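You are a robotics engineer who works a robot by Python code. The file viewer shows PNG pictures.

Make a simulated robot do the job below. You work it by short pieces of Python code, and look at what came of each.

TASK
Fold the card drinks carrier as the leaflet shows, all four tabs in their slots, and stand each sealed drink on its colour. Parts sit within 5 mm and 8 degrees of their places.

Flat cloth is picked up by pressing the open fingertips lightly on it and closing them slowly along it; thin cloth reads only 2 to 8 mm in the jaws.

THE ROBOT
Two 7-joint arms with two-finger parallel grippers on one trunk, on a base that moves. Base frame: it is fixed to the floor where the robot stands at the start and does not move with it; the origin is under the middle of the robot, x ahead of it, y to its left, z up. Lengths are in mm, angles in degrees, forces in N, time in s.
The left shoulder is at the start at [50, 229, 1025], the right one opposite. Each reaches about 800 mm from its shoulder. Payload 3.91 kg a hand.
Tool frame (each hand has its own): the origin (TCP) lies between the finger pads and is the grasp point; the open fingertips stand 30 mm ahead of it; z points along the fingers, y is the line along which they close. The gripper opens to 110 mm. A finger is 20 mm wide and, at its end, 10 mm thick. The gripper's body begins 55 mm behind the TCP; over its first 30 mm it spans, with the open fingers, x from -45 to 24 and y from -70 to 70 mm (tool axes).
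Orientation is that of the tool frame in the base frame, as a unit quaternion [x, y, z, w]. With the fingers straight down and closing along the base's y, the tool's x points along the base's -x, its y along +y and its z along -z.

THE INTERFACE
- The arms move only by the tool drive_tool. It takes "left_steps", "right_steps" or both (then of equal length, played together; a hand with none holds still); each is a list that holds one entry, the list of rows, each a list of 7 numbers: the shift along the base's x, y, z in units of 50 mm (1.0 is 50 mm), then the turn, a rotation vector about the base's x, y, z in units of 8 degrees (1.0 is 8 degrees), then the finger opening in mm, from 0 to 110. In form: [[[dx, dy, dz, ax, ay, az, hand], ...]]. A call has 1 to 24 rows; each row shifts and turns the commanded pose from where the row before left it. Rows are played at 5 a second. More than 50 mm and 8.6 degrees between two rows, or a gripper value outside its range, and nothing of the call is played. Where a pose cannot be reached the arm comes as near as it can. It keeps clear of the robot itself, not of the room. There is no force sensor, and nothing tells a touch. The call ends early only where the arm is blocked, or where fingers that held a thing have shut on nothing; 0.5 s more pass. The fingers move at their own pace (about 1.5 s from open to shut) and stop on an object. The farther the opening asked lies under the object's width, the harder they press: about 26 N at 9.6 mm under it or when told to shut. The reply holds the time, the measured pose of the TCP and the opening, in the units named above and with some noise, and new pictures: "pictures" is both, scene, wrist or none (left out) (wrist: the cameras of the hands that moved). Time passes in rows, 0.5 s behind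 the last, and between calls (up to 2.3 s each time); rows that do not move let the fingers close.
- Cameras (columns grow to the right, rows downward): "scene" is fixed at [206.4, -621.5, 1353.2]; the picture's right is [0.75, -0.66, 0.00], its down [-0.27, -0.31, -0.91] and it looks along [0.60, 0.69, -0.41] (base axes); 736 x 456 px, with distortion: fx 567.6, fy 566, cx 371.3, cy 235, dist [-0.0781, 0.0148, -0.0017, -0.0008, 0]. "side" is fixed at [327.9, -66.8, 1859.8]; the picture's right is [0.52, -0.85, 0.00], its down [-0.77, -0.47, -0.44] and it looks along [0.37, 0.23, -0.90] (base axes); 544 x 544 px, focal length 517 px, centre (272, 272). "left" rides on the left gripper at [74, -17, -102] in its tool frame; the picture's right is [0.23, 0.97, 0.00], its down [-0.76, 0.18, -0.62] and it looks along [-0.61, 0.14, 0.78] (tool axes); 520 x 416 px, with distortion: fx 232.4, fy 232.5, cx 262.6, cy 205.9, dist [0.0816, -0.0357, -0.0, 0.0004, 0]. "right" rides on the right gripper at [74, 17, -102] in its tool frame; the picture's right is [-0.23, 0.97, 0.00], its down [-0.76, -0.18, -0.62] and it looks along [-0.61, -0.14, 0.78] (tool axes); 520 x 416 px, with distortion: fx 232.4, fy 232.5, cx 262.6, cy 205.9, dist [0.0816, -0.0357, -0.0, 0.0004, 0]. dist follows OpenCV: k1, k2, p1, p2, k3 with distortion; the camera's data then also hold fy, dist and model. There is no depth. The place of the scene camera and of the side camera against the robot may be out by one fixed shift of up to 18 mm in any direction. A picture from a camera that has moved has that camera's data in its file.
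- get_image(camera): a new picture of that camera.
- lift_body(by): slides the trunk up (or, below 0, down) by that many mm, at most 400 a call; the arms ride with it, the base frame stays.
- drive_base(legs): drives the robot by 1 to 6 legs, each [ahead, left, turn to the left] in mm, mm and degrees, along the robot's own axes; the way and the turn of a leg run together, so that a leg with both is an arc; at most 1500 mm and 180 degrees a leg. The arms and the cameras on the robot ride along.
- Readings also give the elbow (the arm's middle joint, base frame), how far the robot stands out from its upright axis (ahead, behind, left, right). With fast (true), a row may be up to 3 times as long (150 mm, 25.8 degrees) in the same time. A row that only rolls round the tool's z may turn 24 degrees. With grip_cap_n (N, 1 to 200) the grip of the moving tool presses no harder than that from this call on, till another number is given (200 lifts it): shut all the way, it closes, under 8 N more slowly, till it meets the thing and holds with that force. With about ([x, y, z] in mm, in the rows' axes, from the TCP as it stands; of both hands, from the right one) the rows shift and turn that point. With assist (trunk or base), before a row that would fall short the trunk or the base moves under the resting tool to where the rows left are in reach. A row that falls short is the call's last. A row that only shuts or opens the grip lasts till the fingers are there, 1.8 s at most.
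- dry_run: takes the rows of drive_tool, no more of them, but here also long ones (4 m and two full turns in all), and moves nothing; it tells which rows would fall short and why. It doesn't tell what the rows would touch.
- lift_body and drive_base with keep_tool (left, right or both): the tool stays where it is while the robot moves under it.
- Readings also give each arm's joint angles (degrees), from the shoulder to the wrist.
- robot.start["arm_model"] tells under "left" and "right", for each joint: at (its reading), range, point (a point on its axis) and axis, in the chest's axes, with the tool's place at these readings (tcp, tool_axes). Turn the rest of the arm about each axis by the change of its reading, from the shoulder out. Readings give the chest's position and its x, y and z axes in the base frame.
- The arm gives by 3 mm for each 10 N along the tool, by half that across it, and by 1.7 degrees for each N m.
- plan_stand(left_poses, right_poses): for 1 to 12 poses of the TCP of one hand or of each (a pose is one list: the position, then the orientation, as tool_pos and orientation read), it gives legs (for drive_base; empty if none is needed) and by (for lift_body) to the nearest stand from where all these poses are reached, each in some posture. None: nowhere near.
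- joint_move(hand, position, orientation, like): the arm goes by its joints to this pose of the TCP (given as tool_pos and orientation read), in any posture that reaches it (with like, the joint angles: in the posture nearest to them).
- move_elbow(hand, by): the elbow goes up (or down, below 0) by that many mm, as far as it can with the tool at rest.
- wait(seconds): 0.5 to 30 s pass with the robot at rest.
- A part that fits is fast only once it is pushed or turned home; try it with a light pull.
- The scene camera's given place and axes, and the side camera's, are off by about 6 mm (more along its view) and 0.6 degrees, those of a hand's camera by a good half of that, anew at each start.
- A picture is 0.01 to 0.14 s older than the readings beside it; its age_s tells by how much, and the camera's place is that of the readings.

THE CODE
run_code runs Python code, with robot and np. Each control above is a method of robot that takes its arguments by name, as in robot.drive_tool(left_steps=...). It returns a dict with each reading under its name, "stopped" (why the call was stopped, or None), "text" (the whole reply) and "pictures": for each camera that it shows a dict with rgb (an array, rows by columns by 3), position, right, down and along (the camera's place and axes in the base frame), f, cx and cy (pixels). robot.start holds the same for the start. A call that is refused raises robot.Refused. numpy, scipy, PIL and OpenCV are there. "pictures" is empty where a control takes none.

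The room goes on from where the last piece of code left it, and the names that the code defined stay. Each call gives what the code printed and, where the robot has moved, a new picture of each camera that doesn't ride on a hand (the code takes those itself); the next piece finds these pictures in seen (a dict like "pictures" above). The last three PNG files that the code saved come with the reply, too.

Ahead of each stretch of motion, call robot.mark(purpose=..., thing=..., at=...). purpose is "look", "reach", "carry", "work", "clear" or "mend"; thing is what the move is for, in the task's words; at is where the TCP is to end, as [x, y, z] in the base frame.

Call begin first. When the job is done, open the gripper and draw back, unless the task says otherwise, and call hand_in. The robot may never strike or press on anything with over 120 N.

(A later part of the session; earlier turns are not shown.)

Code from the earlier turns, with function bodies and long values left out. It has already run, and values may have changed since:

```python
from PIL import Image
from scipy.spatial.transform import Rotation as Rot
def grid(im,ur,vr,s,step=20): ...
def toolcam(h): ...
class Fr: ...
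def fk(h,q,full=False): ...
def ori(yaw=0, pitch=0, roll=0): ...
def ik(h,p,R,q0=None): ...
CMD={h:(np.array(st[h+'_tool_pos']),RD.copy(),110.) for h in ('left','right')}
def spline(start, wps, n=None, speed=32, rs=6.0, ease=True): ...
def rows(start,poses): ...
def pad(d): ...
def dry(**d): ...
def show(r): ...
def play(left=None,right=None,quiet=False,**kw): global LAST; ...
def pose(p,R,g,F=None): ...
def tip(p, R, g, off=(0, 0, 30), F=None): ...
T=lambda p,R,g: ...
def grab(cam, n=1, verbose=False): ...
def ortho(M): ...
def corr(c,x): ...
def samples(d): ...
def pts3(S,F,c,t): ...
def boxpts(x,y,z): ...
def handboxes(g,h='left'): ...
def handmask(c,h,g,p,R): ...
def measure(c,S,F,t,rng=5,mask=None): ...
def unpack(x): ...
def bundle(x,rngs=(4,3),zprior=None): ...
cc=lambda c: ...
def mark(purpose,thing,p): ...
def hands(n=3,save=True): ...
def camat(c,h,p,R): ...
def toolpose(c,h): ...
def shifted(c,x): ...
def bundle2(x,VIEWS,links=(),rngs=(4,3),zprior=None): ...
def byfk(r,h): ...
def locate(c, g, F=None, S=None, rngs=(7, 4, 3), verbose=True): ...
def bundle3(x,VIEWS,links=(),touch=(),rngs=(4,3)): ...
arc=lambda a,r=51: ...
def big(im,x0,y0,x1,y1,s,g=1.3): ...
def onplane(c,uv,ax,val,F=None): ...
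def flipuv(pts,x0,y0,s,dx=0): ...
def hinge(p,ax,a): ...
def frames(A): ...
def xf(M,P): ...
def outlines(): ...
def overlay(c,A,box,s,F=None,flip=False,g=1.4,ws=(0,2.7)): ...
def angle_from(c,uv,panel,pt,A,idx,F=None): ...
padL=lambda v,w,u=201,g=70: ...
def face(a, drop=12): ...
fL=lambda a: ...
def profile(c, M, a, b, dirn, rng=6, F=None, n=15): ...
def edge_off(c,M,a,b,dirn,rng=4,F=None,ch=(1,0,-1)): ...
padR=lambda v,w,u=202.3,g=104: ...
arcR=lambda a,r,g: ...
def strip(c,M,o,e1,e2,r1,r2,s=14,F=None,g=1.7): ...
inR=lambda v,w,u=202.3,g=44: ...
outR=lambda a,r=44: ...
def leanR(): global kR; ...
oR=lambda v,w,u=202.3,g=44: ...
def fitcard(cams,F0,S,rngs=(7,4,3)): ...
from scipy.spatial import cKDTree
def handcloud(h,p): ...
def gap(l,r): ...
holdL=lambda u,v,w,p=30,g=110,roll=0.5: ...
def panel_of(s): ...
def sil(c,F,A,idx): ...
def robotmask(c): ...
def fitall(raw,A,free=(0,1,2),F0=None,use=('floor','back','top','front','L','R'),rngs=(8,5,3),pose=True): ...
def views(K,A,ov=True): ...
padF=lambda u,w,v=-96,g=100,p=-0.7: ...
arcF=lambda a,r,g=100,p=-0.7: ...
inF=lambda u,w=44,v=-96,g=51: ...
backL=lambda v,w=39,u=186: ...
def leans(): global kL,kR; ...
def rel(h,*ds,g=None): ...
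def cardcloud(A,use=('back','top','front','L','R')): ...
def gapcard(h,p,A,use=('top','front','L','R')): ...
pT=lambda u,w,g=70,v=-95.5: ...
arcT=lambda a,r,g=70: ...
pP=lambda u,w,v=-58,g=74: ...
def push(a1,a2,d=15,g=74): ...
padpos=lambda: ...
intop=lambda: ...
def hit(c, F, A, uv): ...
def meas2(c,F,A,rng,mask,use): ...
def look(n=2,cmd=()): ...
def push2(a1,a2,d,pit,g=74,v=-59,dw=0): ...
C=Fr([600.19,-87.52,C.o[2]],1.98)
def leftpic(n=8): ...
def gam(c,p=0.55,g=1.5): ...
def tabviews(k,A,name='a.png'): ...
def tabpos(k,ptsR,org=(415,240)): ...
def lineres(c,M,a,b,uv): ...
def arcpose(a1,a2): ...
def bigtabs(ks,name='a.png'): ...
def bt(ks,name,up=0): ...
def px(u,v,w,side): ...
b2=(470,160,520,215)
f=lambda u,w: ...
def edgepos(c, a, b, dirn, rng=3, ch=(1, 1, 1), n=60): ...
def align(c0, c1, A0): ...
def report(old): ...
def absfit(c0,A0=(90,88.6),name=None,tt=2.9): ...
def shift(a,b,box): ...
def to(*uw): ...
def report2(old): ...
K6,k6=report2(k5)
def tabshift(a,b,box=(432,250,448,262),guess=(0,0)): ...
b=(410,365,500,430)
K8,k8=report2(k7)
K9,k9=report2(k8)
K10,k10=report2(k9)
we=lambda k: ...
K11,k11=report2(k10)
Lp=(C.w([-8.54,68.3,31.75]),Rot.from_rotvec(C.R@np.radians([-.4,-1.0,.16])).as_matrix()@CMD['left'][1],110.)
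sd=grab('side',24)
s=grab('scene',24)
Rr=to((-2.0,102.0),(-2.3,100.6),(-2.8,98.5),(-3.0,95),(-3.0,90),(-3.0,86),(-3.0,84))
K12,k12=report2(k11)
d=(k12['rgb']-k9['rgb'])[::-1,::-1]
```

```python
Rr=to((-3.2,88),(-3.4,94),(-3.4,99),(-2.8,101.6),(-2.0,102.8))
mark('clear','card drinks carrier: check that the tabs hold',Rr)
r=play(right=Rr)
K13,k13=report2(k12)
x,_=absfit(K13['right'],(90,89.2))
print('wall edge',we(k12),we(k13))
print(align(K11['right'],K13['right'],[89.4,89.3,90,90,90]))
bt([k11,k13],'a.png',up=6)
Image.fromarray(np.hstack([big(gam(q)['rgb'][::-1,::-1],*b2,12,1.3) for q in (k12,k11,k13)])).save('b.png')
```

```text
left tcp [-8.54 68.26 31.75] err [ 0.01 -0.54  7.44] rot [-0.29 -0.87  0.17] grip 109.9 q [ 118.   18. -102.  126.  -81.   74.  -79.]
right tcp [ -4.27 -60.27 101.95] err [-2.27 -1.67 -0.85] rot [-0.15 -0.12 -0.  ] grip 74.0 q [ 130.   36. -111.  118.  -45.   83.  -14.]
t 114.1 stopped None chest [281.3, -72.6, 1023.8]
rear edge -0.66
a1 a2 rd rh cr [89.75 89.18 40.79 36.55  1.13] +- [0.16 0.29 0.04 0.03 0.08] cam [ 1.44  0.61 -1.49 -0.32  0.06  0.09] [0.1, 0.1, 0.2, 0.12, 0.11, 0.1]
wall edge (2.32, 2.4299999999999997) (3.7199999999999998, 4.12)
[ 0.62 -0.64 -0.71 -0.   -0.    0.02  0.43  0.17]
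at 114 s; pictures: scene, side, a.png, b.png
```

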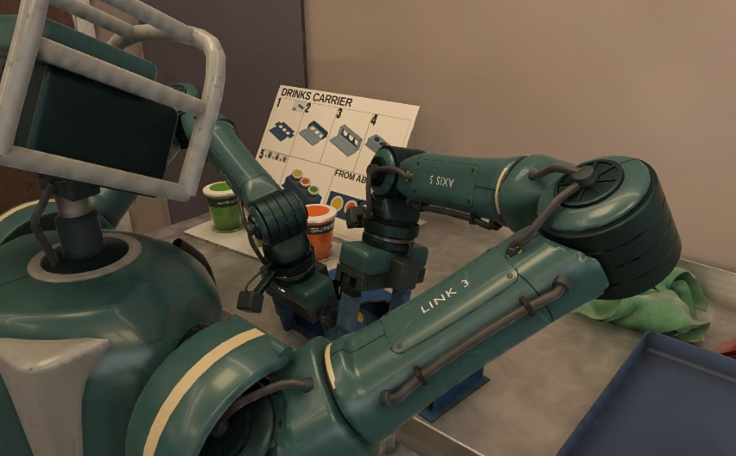

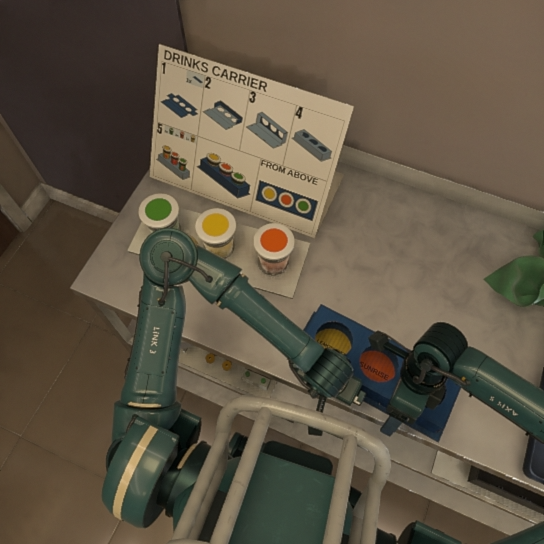

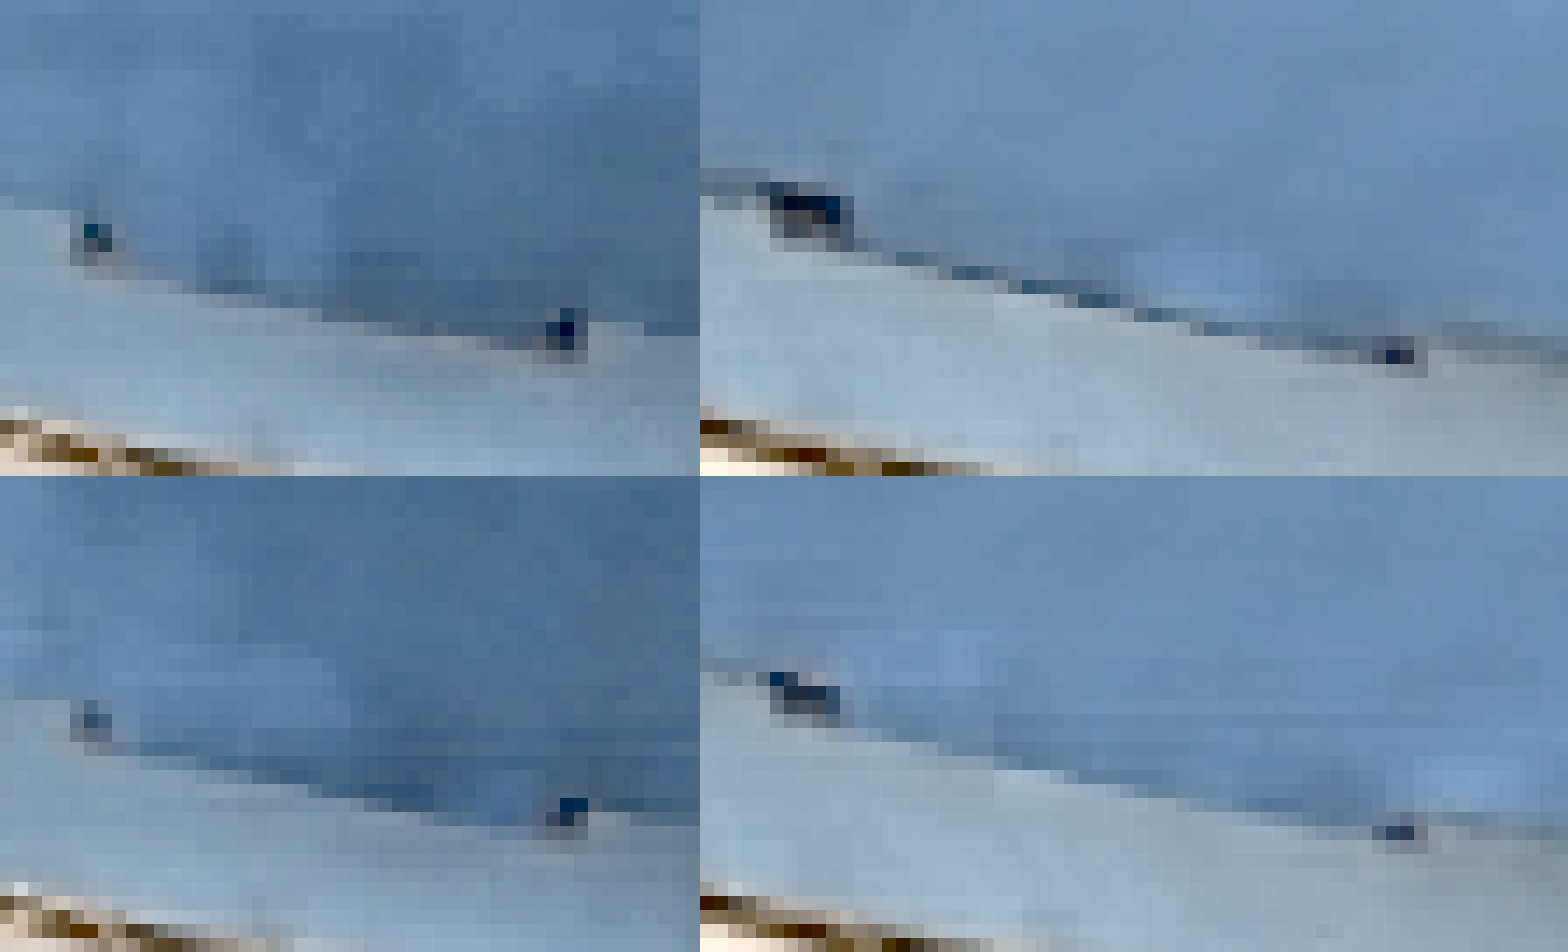

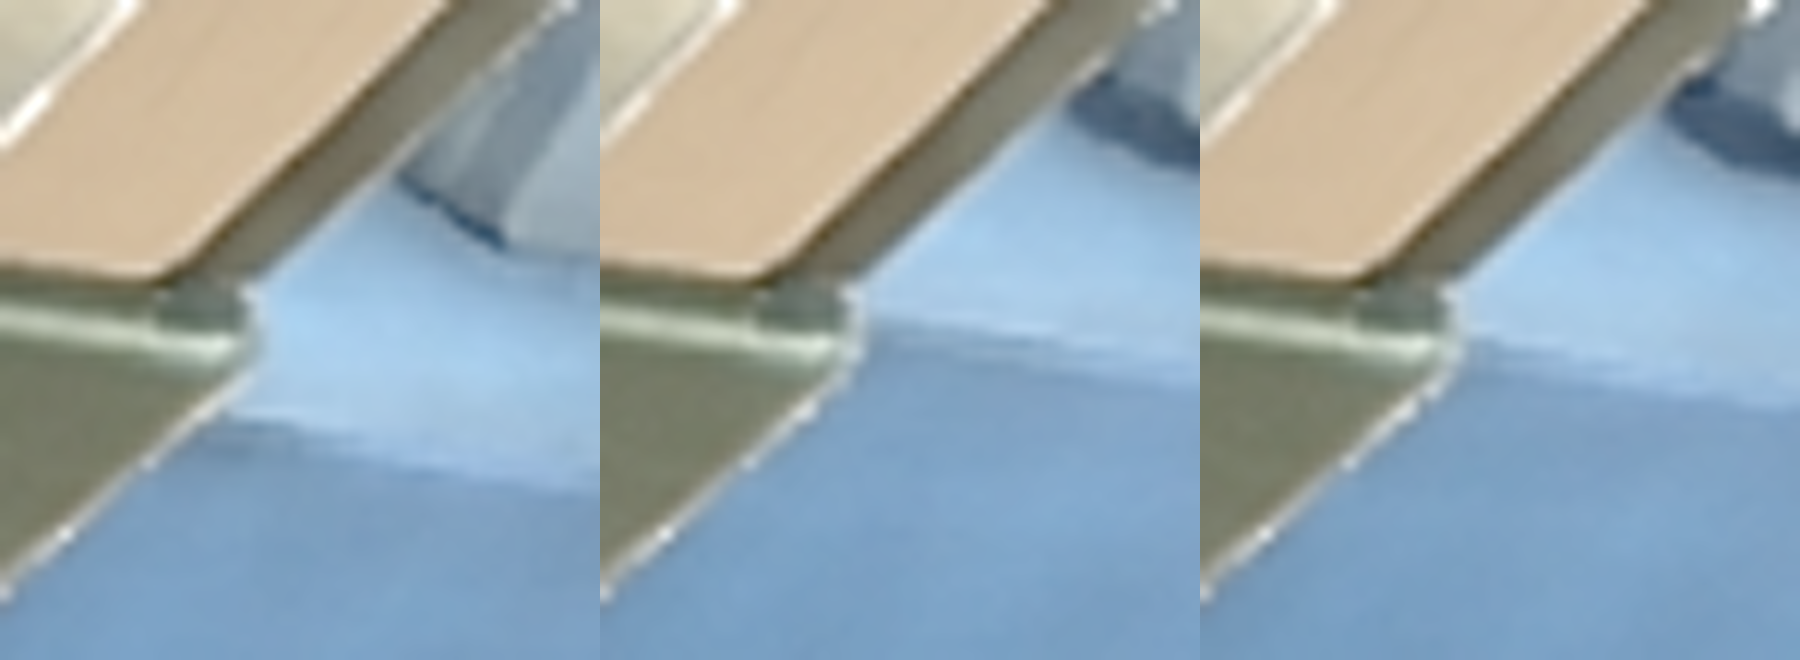

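```python
Rr=to((-0.8,104.5),(1.6,107.8),(4.6,111.5),(6.9,114.0),(6.8,112.4),(5.0,110.3),(3.2,108.2),(2.4,107.2))
mark('mend','card drinks carrier: lift the tabs clear and line them up',Rr)
r=play(right=Rr)
K14,k14=report2(k13)
x,_=absfit(K14['right'],(85.2,89.8))
print(align(K6['right'],K14['right'],[85,90.2,90,90,90]))
print('tab shift px, (du,dw)',tabshift(k6,k14))
bt([k6,k14],'a.png',up=6)
Image.fromarray(np.hstack([big(gam(q['scene'])['rgb'],*b,9,1.2) for q in (K6,K14)])).save('c.png')
Image.fromarray(np.hstack([big(gam(q['side'])['rgb'],295,295,365,365,9,1.1) for q in (K12,K14)])).save('b.png')
```

```text
left tcp [-8.54 68.26 31.75] err [ 0.01 -0.54  7.44] rot [-0.29 -0.87  0.17] grip 109.9 q [ 118.   18. -102.  126.  -81.   74.  -79.]
right tcp [  2.43 -60.3  106.55] err [ 0.03 -1.7  -0.65] rot [-0.16 -0.3  -0.08] grip 73.9 q [ 130.   36. -111.  117.  -45.   84.  -14.]
t 116.1 stopped None chest [281.1, -72.6, 1023.9]
rear edge 4.05
a1 a2 rd rh cr [85.   88.46 40.84 36.54  1.15] +- [0.16 0.3  0.05 0.03 0.08] cam [ 0.81 -0.16 -0.52 -0.25 -0.01  0.11] [0.1, 0.09, 0.1, 0.14, 0.12, 0.1]
[ 0.61  0.11  1.65 -0.17 -0.12 -0.19 -0.26 -0.67]
tab shift px, (du,dw) (array([ 33.44, -22.02]), array([-0.51,  2.19]))
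at 116 s; pictures: scene, side, a.png, c.png, b.png
```

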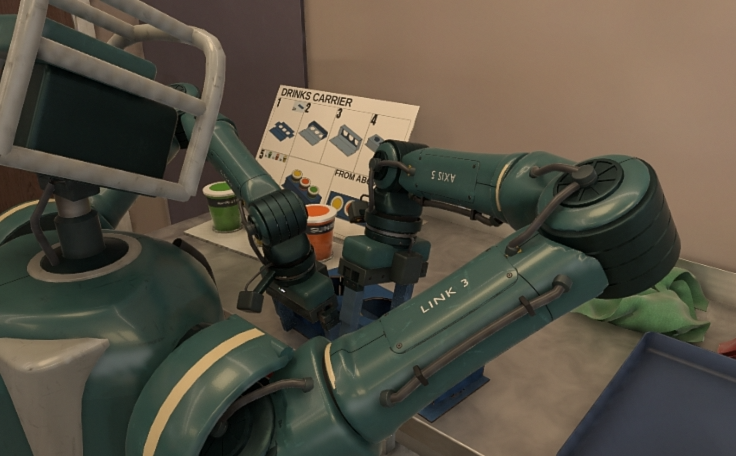

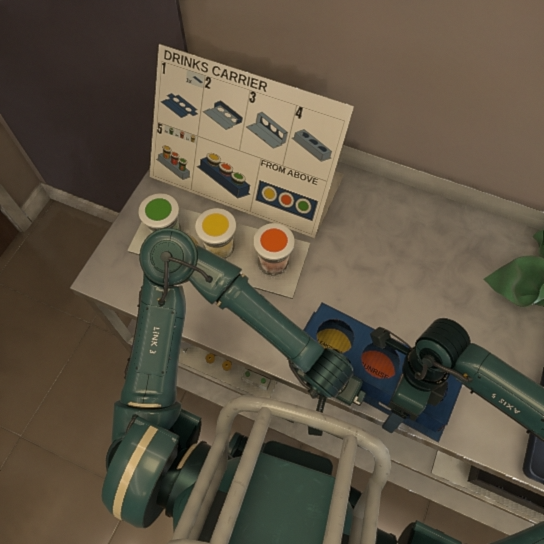

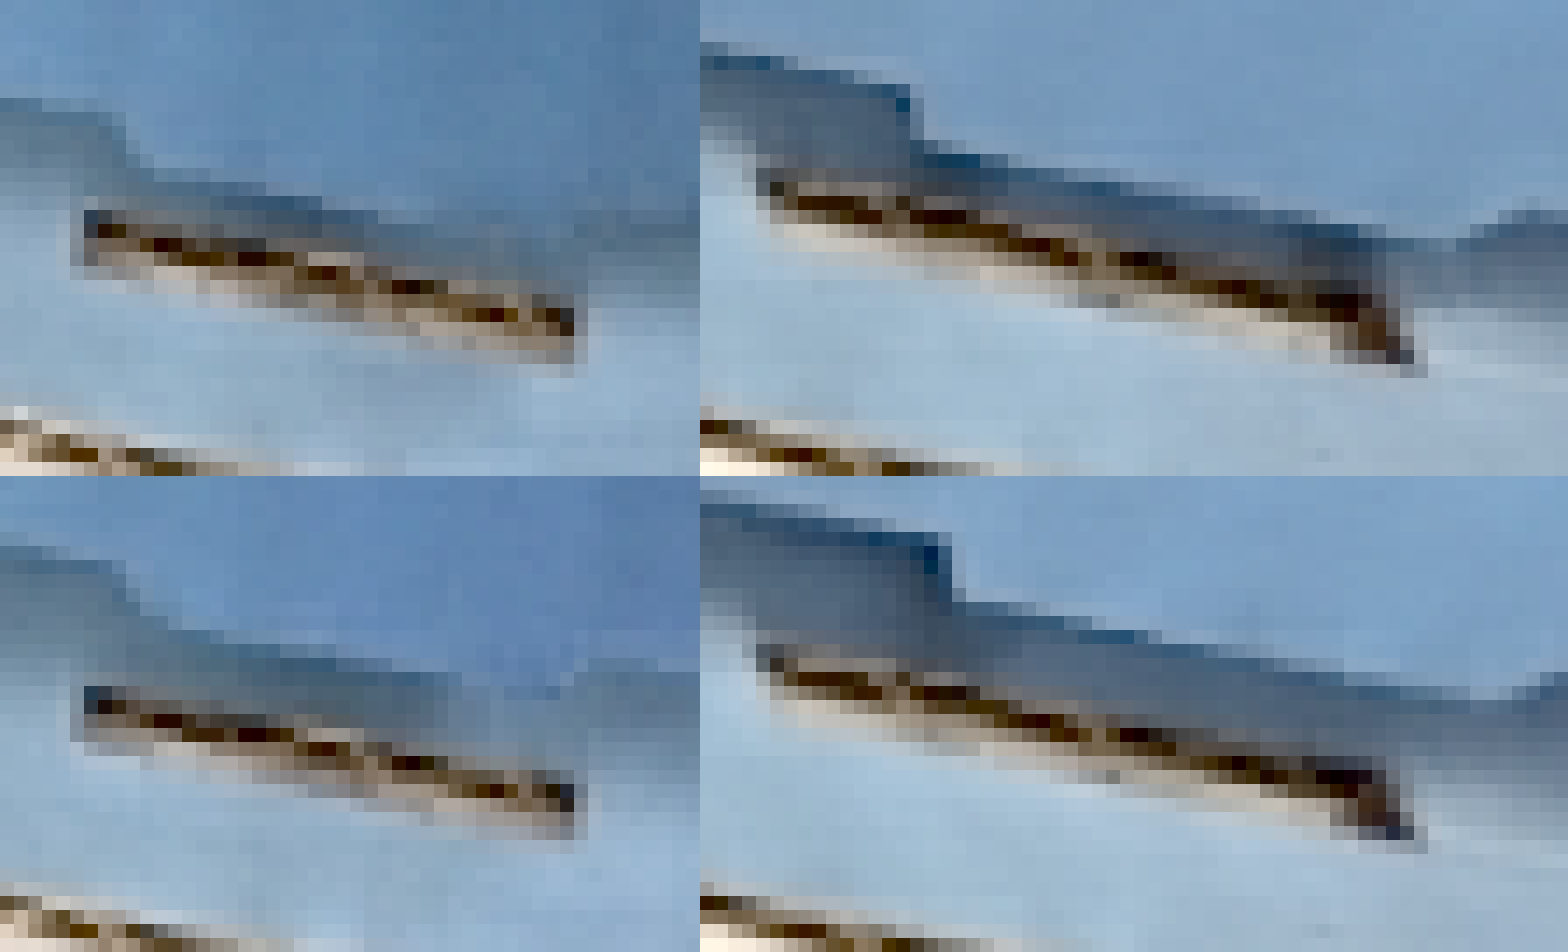

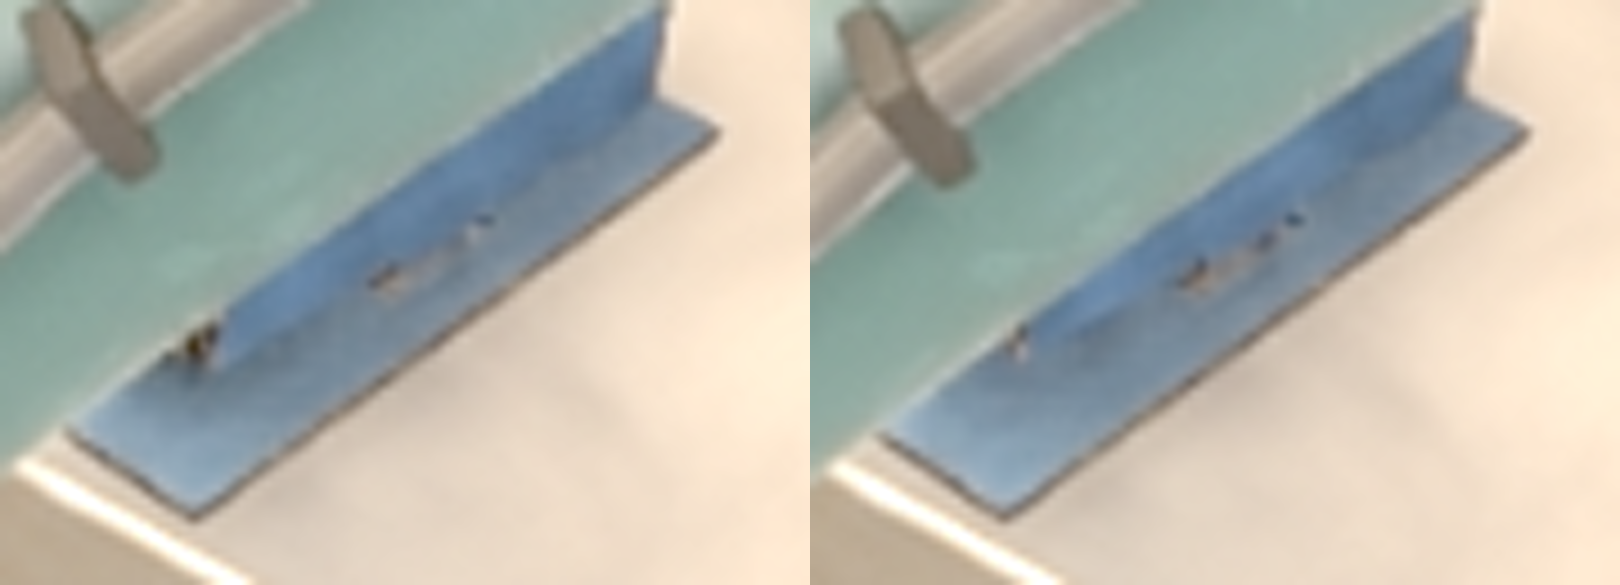

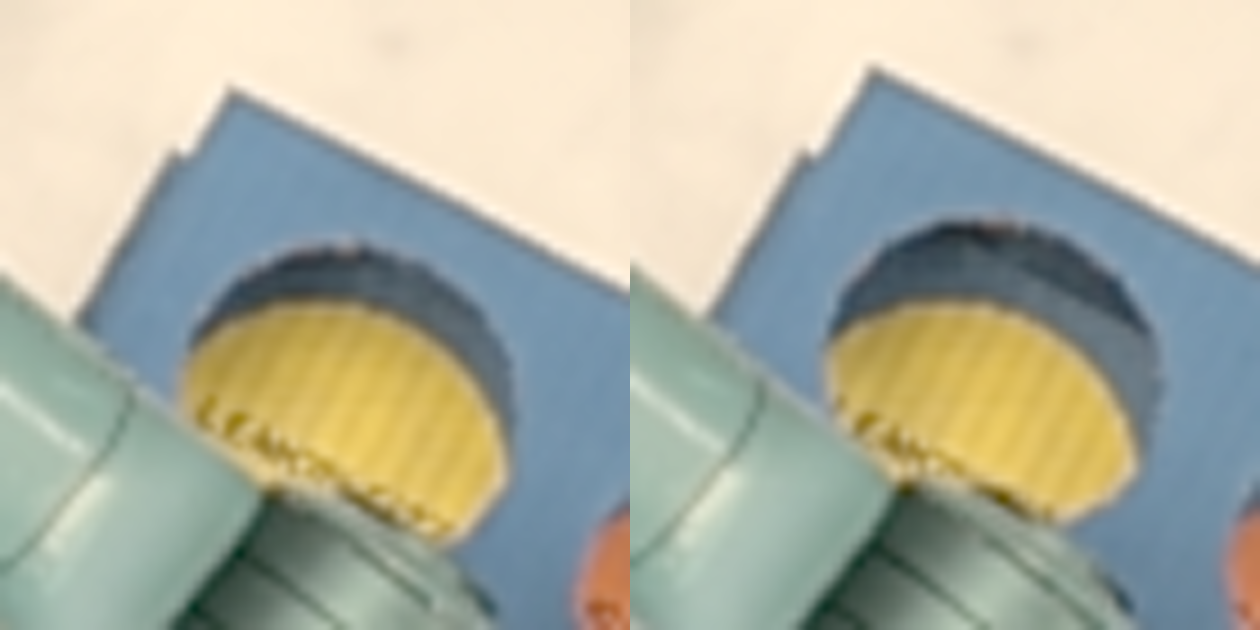

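```python
Rr=to((2.5,106.5),(2.4,105.7),(2.0,105.1))
mark('work','card drinks carrier: centre the tabs over their slots',Rr)
r=play(right=Rr)
K15,k15=report2(k14)
x,_=absfit(K15['right'],(85.2,89.8))
print(align(K6['right'],K15['right'],[85,90.2,90,90,90]))
print('tab shift px, (du,dw)',tabshift(k6,k15))
bt([k6,k15],'a.png',up=6)
Image.fromarray(np.hstack([big(gam(q['scene'])['rgb'],*b,9,1.2) for q in (K6,K15)])).save('c.png')
```

```text
left tcp [-8.54 68.26 31.75] err [ 0.01 -0.54  7.44] rot [-0.29 -0.87  0.17] grip 109.9 q [ 118.   18. -102.  126.  -81.   74.  -79.]
right tcp [  0.83 -60.24 104.95] err [-1.17 -1.64 -0.15] rot [-0.16 -0.3  -0.08] grip 73.7 q [ 130.   36. -111.  117.  -45.   84.  -14.]
t 117.1 stopped None chest [281.1, -72.6, 1023.9]
rear edge 3.53
a1 a2 rd rh cr [85.36 89.38 40.85 36.56  1.15] +- [0.16 0.29 0.05 0.03 0.08] cam [ 0.85 -0.29 -0.75 -0.23 -0.02  0.09] [0.11, 0.11, 0.2, 0.1, 0.15, 0.1]
[-0.05  0.14  0.04 -0.16 -0.13 -0.18  0.21  0.03]
tab shift px, (du,dw) (array([2.56, 4.53]), array([-0.27,  0.03]))
at 117 s; pictures: scene, side, a.png, c.png
```

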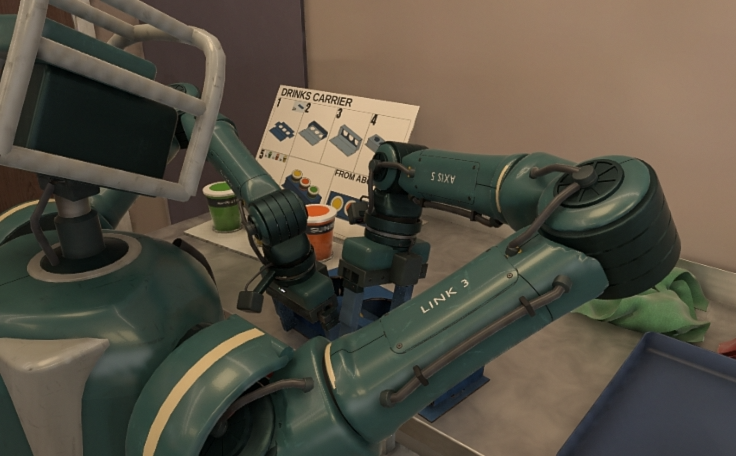

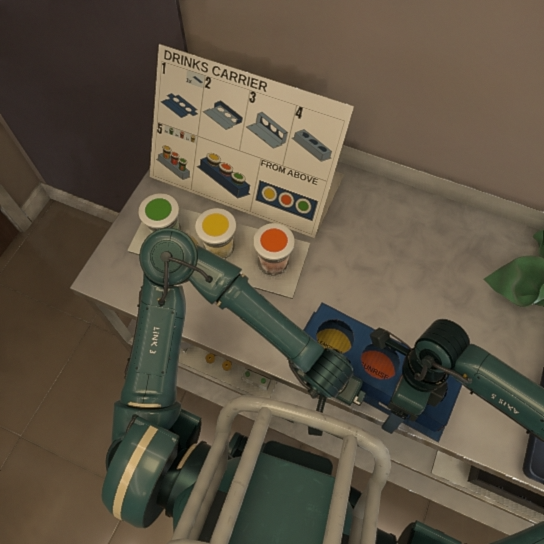

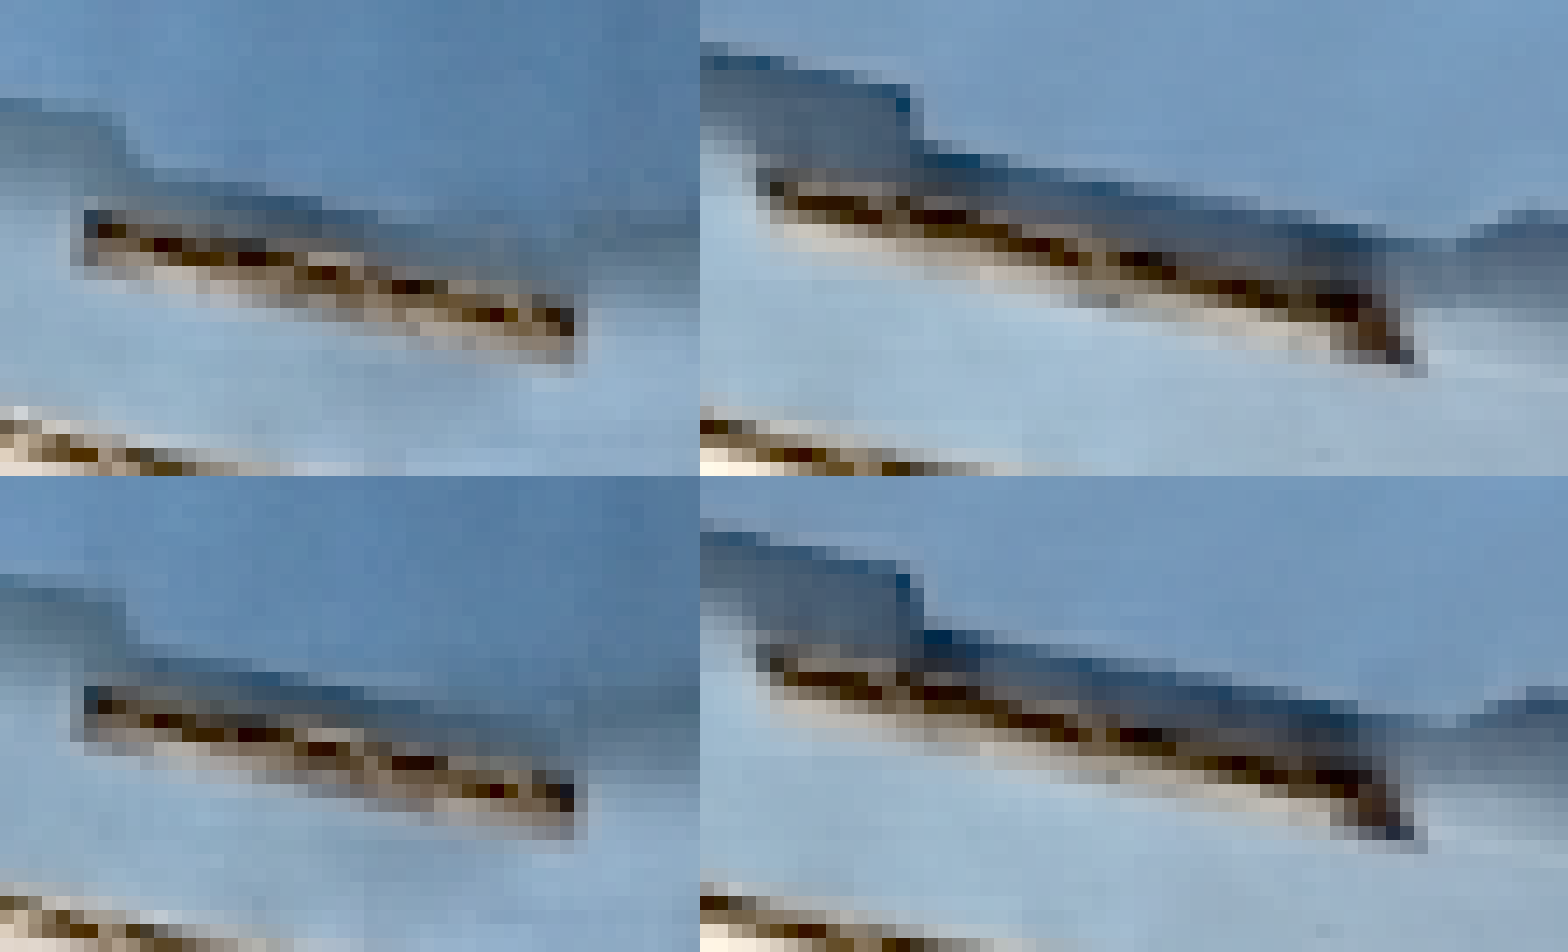

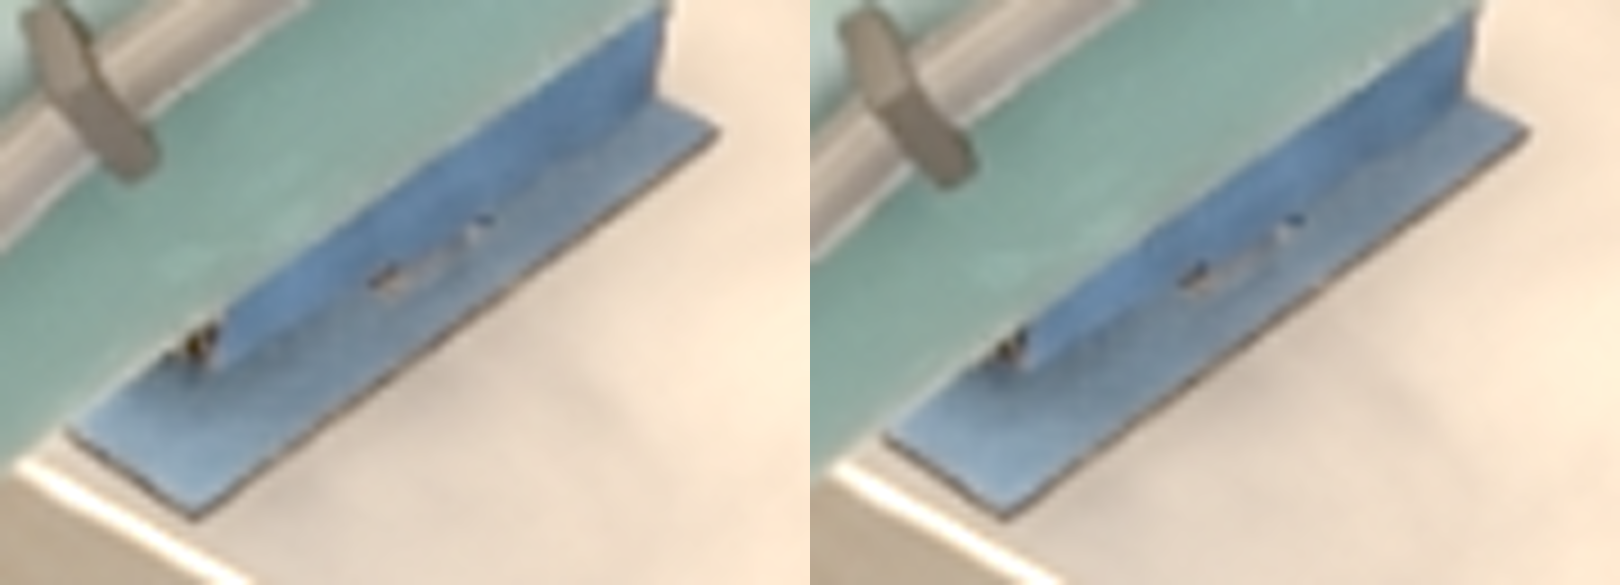

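```python
Rr=to((1.5,104.4),(0.6,103.1),(-0.4,101.7),(-1.0,100.8))
mark('work','card drinks carrier: roll the tabs down to their slots',Rr)
r=play(right=Rr)
K16,k16=report2(k15)
x,_=absfit(K16['right'],(88.5,89.8))
print(align(K8['right'],K16['right'],[89.1,89.5,90,90,90]))
bt([k8,k16],'a.png',up=6)
Image.fromarray(np.hstack([big(gam(q['scene'])['rgb'],*b,9,1.2) for q in (K8,K16)])).save('c.png')
```

```text
left tcp [-8.54 68.26 31.75] err [ 0.01 -0.54  7.44] rot [-0.29 -0.87  0.17] grip 109.9 q [ 118.   18. -102.  126.  -81.   74.  -79.]
right tcp [ -2.38 -60.33 101.45] err [-1.38 -1.73  0.65] rot [-0.16 -0.3  -0.08] grip 73.7 q [ 130.   36. -111.  118.  -45.   83.  -14.]
t 118.1 stopped None chest [281.2, -72.7, 1023.9]
rear edge 0.9
a1 a2 rd rh cr [88.2  90.54 40.81 36.54  1.09] +- [0.16 0.28 0.04 0.03 0.08] cam [ 1.17  0.07 -0.89 -0.4   0.03  0.01] [0.1, 0.11, 0.2, 0.13, 0.11, 0.09]
[ 1.22  0.04 -0.71  0.   -0.06 -0.02 -0.85  1.31]
at 118 s; pictures: scene, side, a.png, c.png
```

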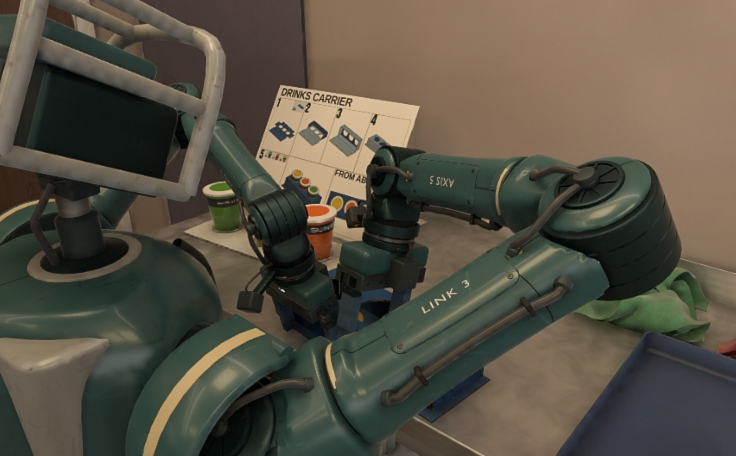

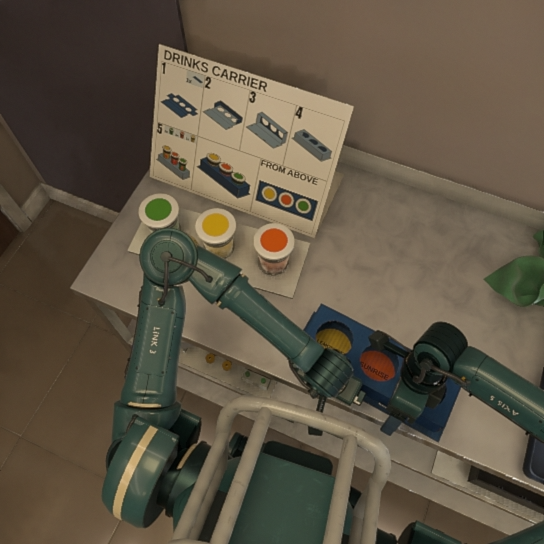

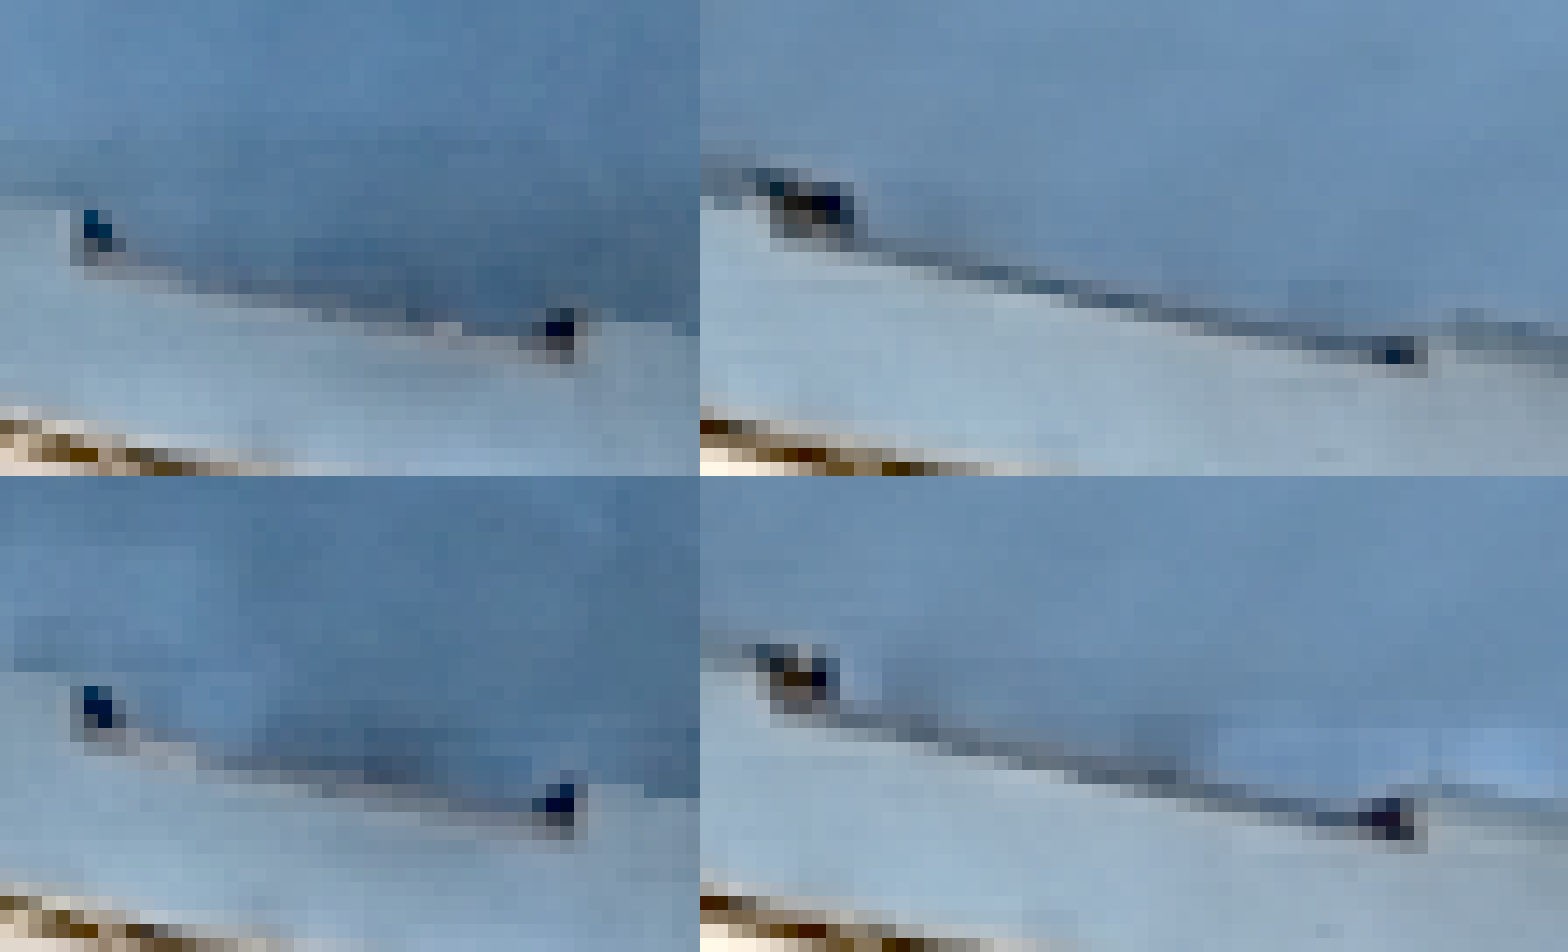

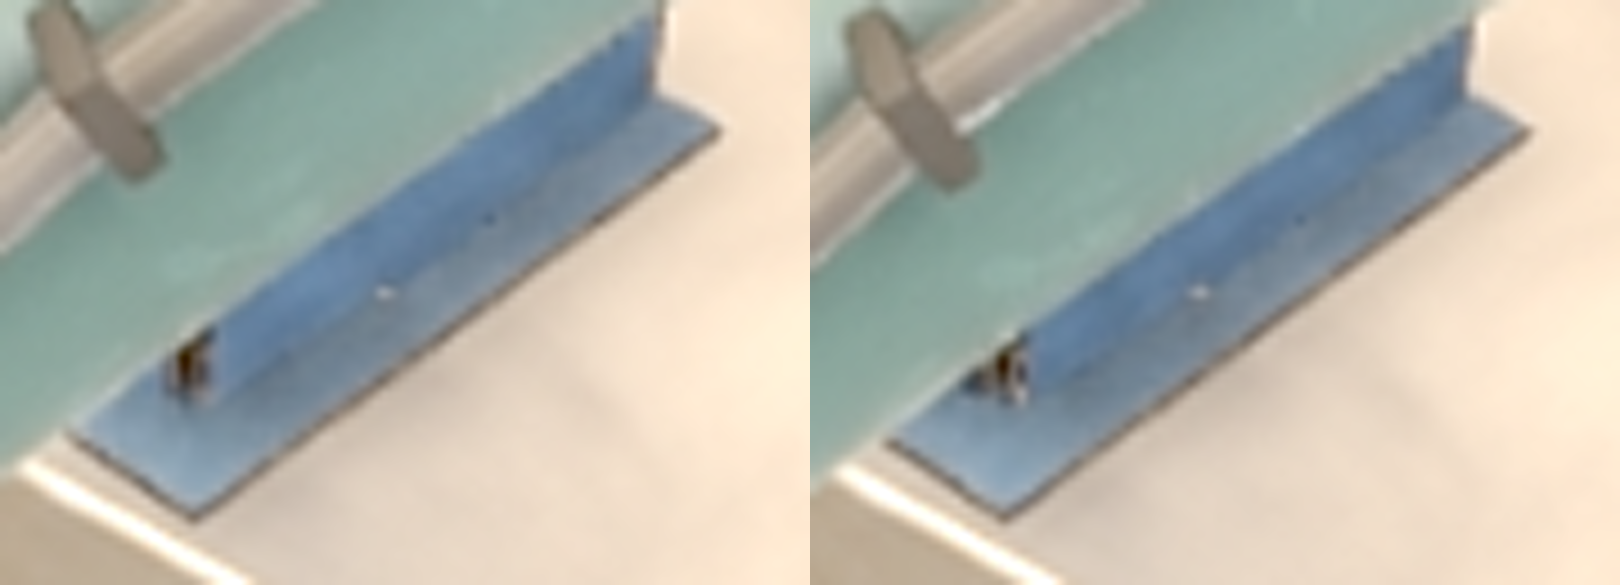

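```python
Rr=to((-1.6,100.5),(-2.4,99.7),(-3.0,98.6),(-3.3,95),(-3.4,90),(-3.6,85))
mark('work','card drinks carrier: press the four tabs home',Rr)
r=play(right=Rr)
K17,k17=report2(k16)
x,_=absfit(K17['right'],(90,90))
print(align(K12['right'],K17['right'],[91,89.2,90,90,90]))
print('wall edge',we(k12),we(k17))
bt([k12,k17],'a.png',up=6)
Image.fromarray(np.hstack([big(gam(q['scene'])['rgb'],*b,9,1.2) for q in (K12,K17)])).save('c.png')
Image.fromarray(np.hstack([big(gam(q)['rgb'][::-1,::-1],*b2,12,1.3) for q in (k12,k16,k17)])).save('b.png')
```

```text
left tcp [-8.64 68.26 31.75] err [-0.09 -0.54  7.44] rot [-0.29 -0.98  0.17] grip 109.9 q [ 118.   18. -103.  126.  -81.   74.  -79.]
right tcp [ -4.13 -61.87  94.95] err [-0.53 -3.27  9.95] rot [-0.12 -1.83 -0.17] grip 72.3 q [ 130.   36. -111.  120.  -47.   82.  -13.]
t 119.6 stopped None chest [279.5, -75.3, 1024.1]
rear edge -0.68
a1 a2 rd rh cr [89.7  90.43 40.8  36.54  1.11] +- [0.16 0.28 0.04 0.03 0.08] cam [ 1.21  1.15 -0.62 -0.37  0.04  0.1 ] [0.1, 0.01, 0.2, 0.12, 0.11, 0.01]
[ 1.28 -0.59  0.2  -0.12  0.07 -0.07 -1.27  1.29]
wall edge (2.32, 2.4299999999999997) (3.69, 3.78)
at 120 s; pictures: scene, side, a.png, c.png, b.png
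```

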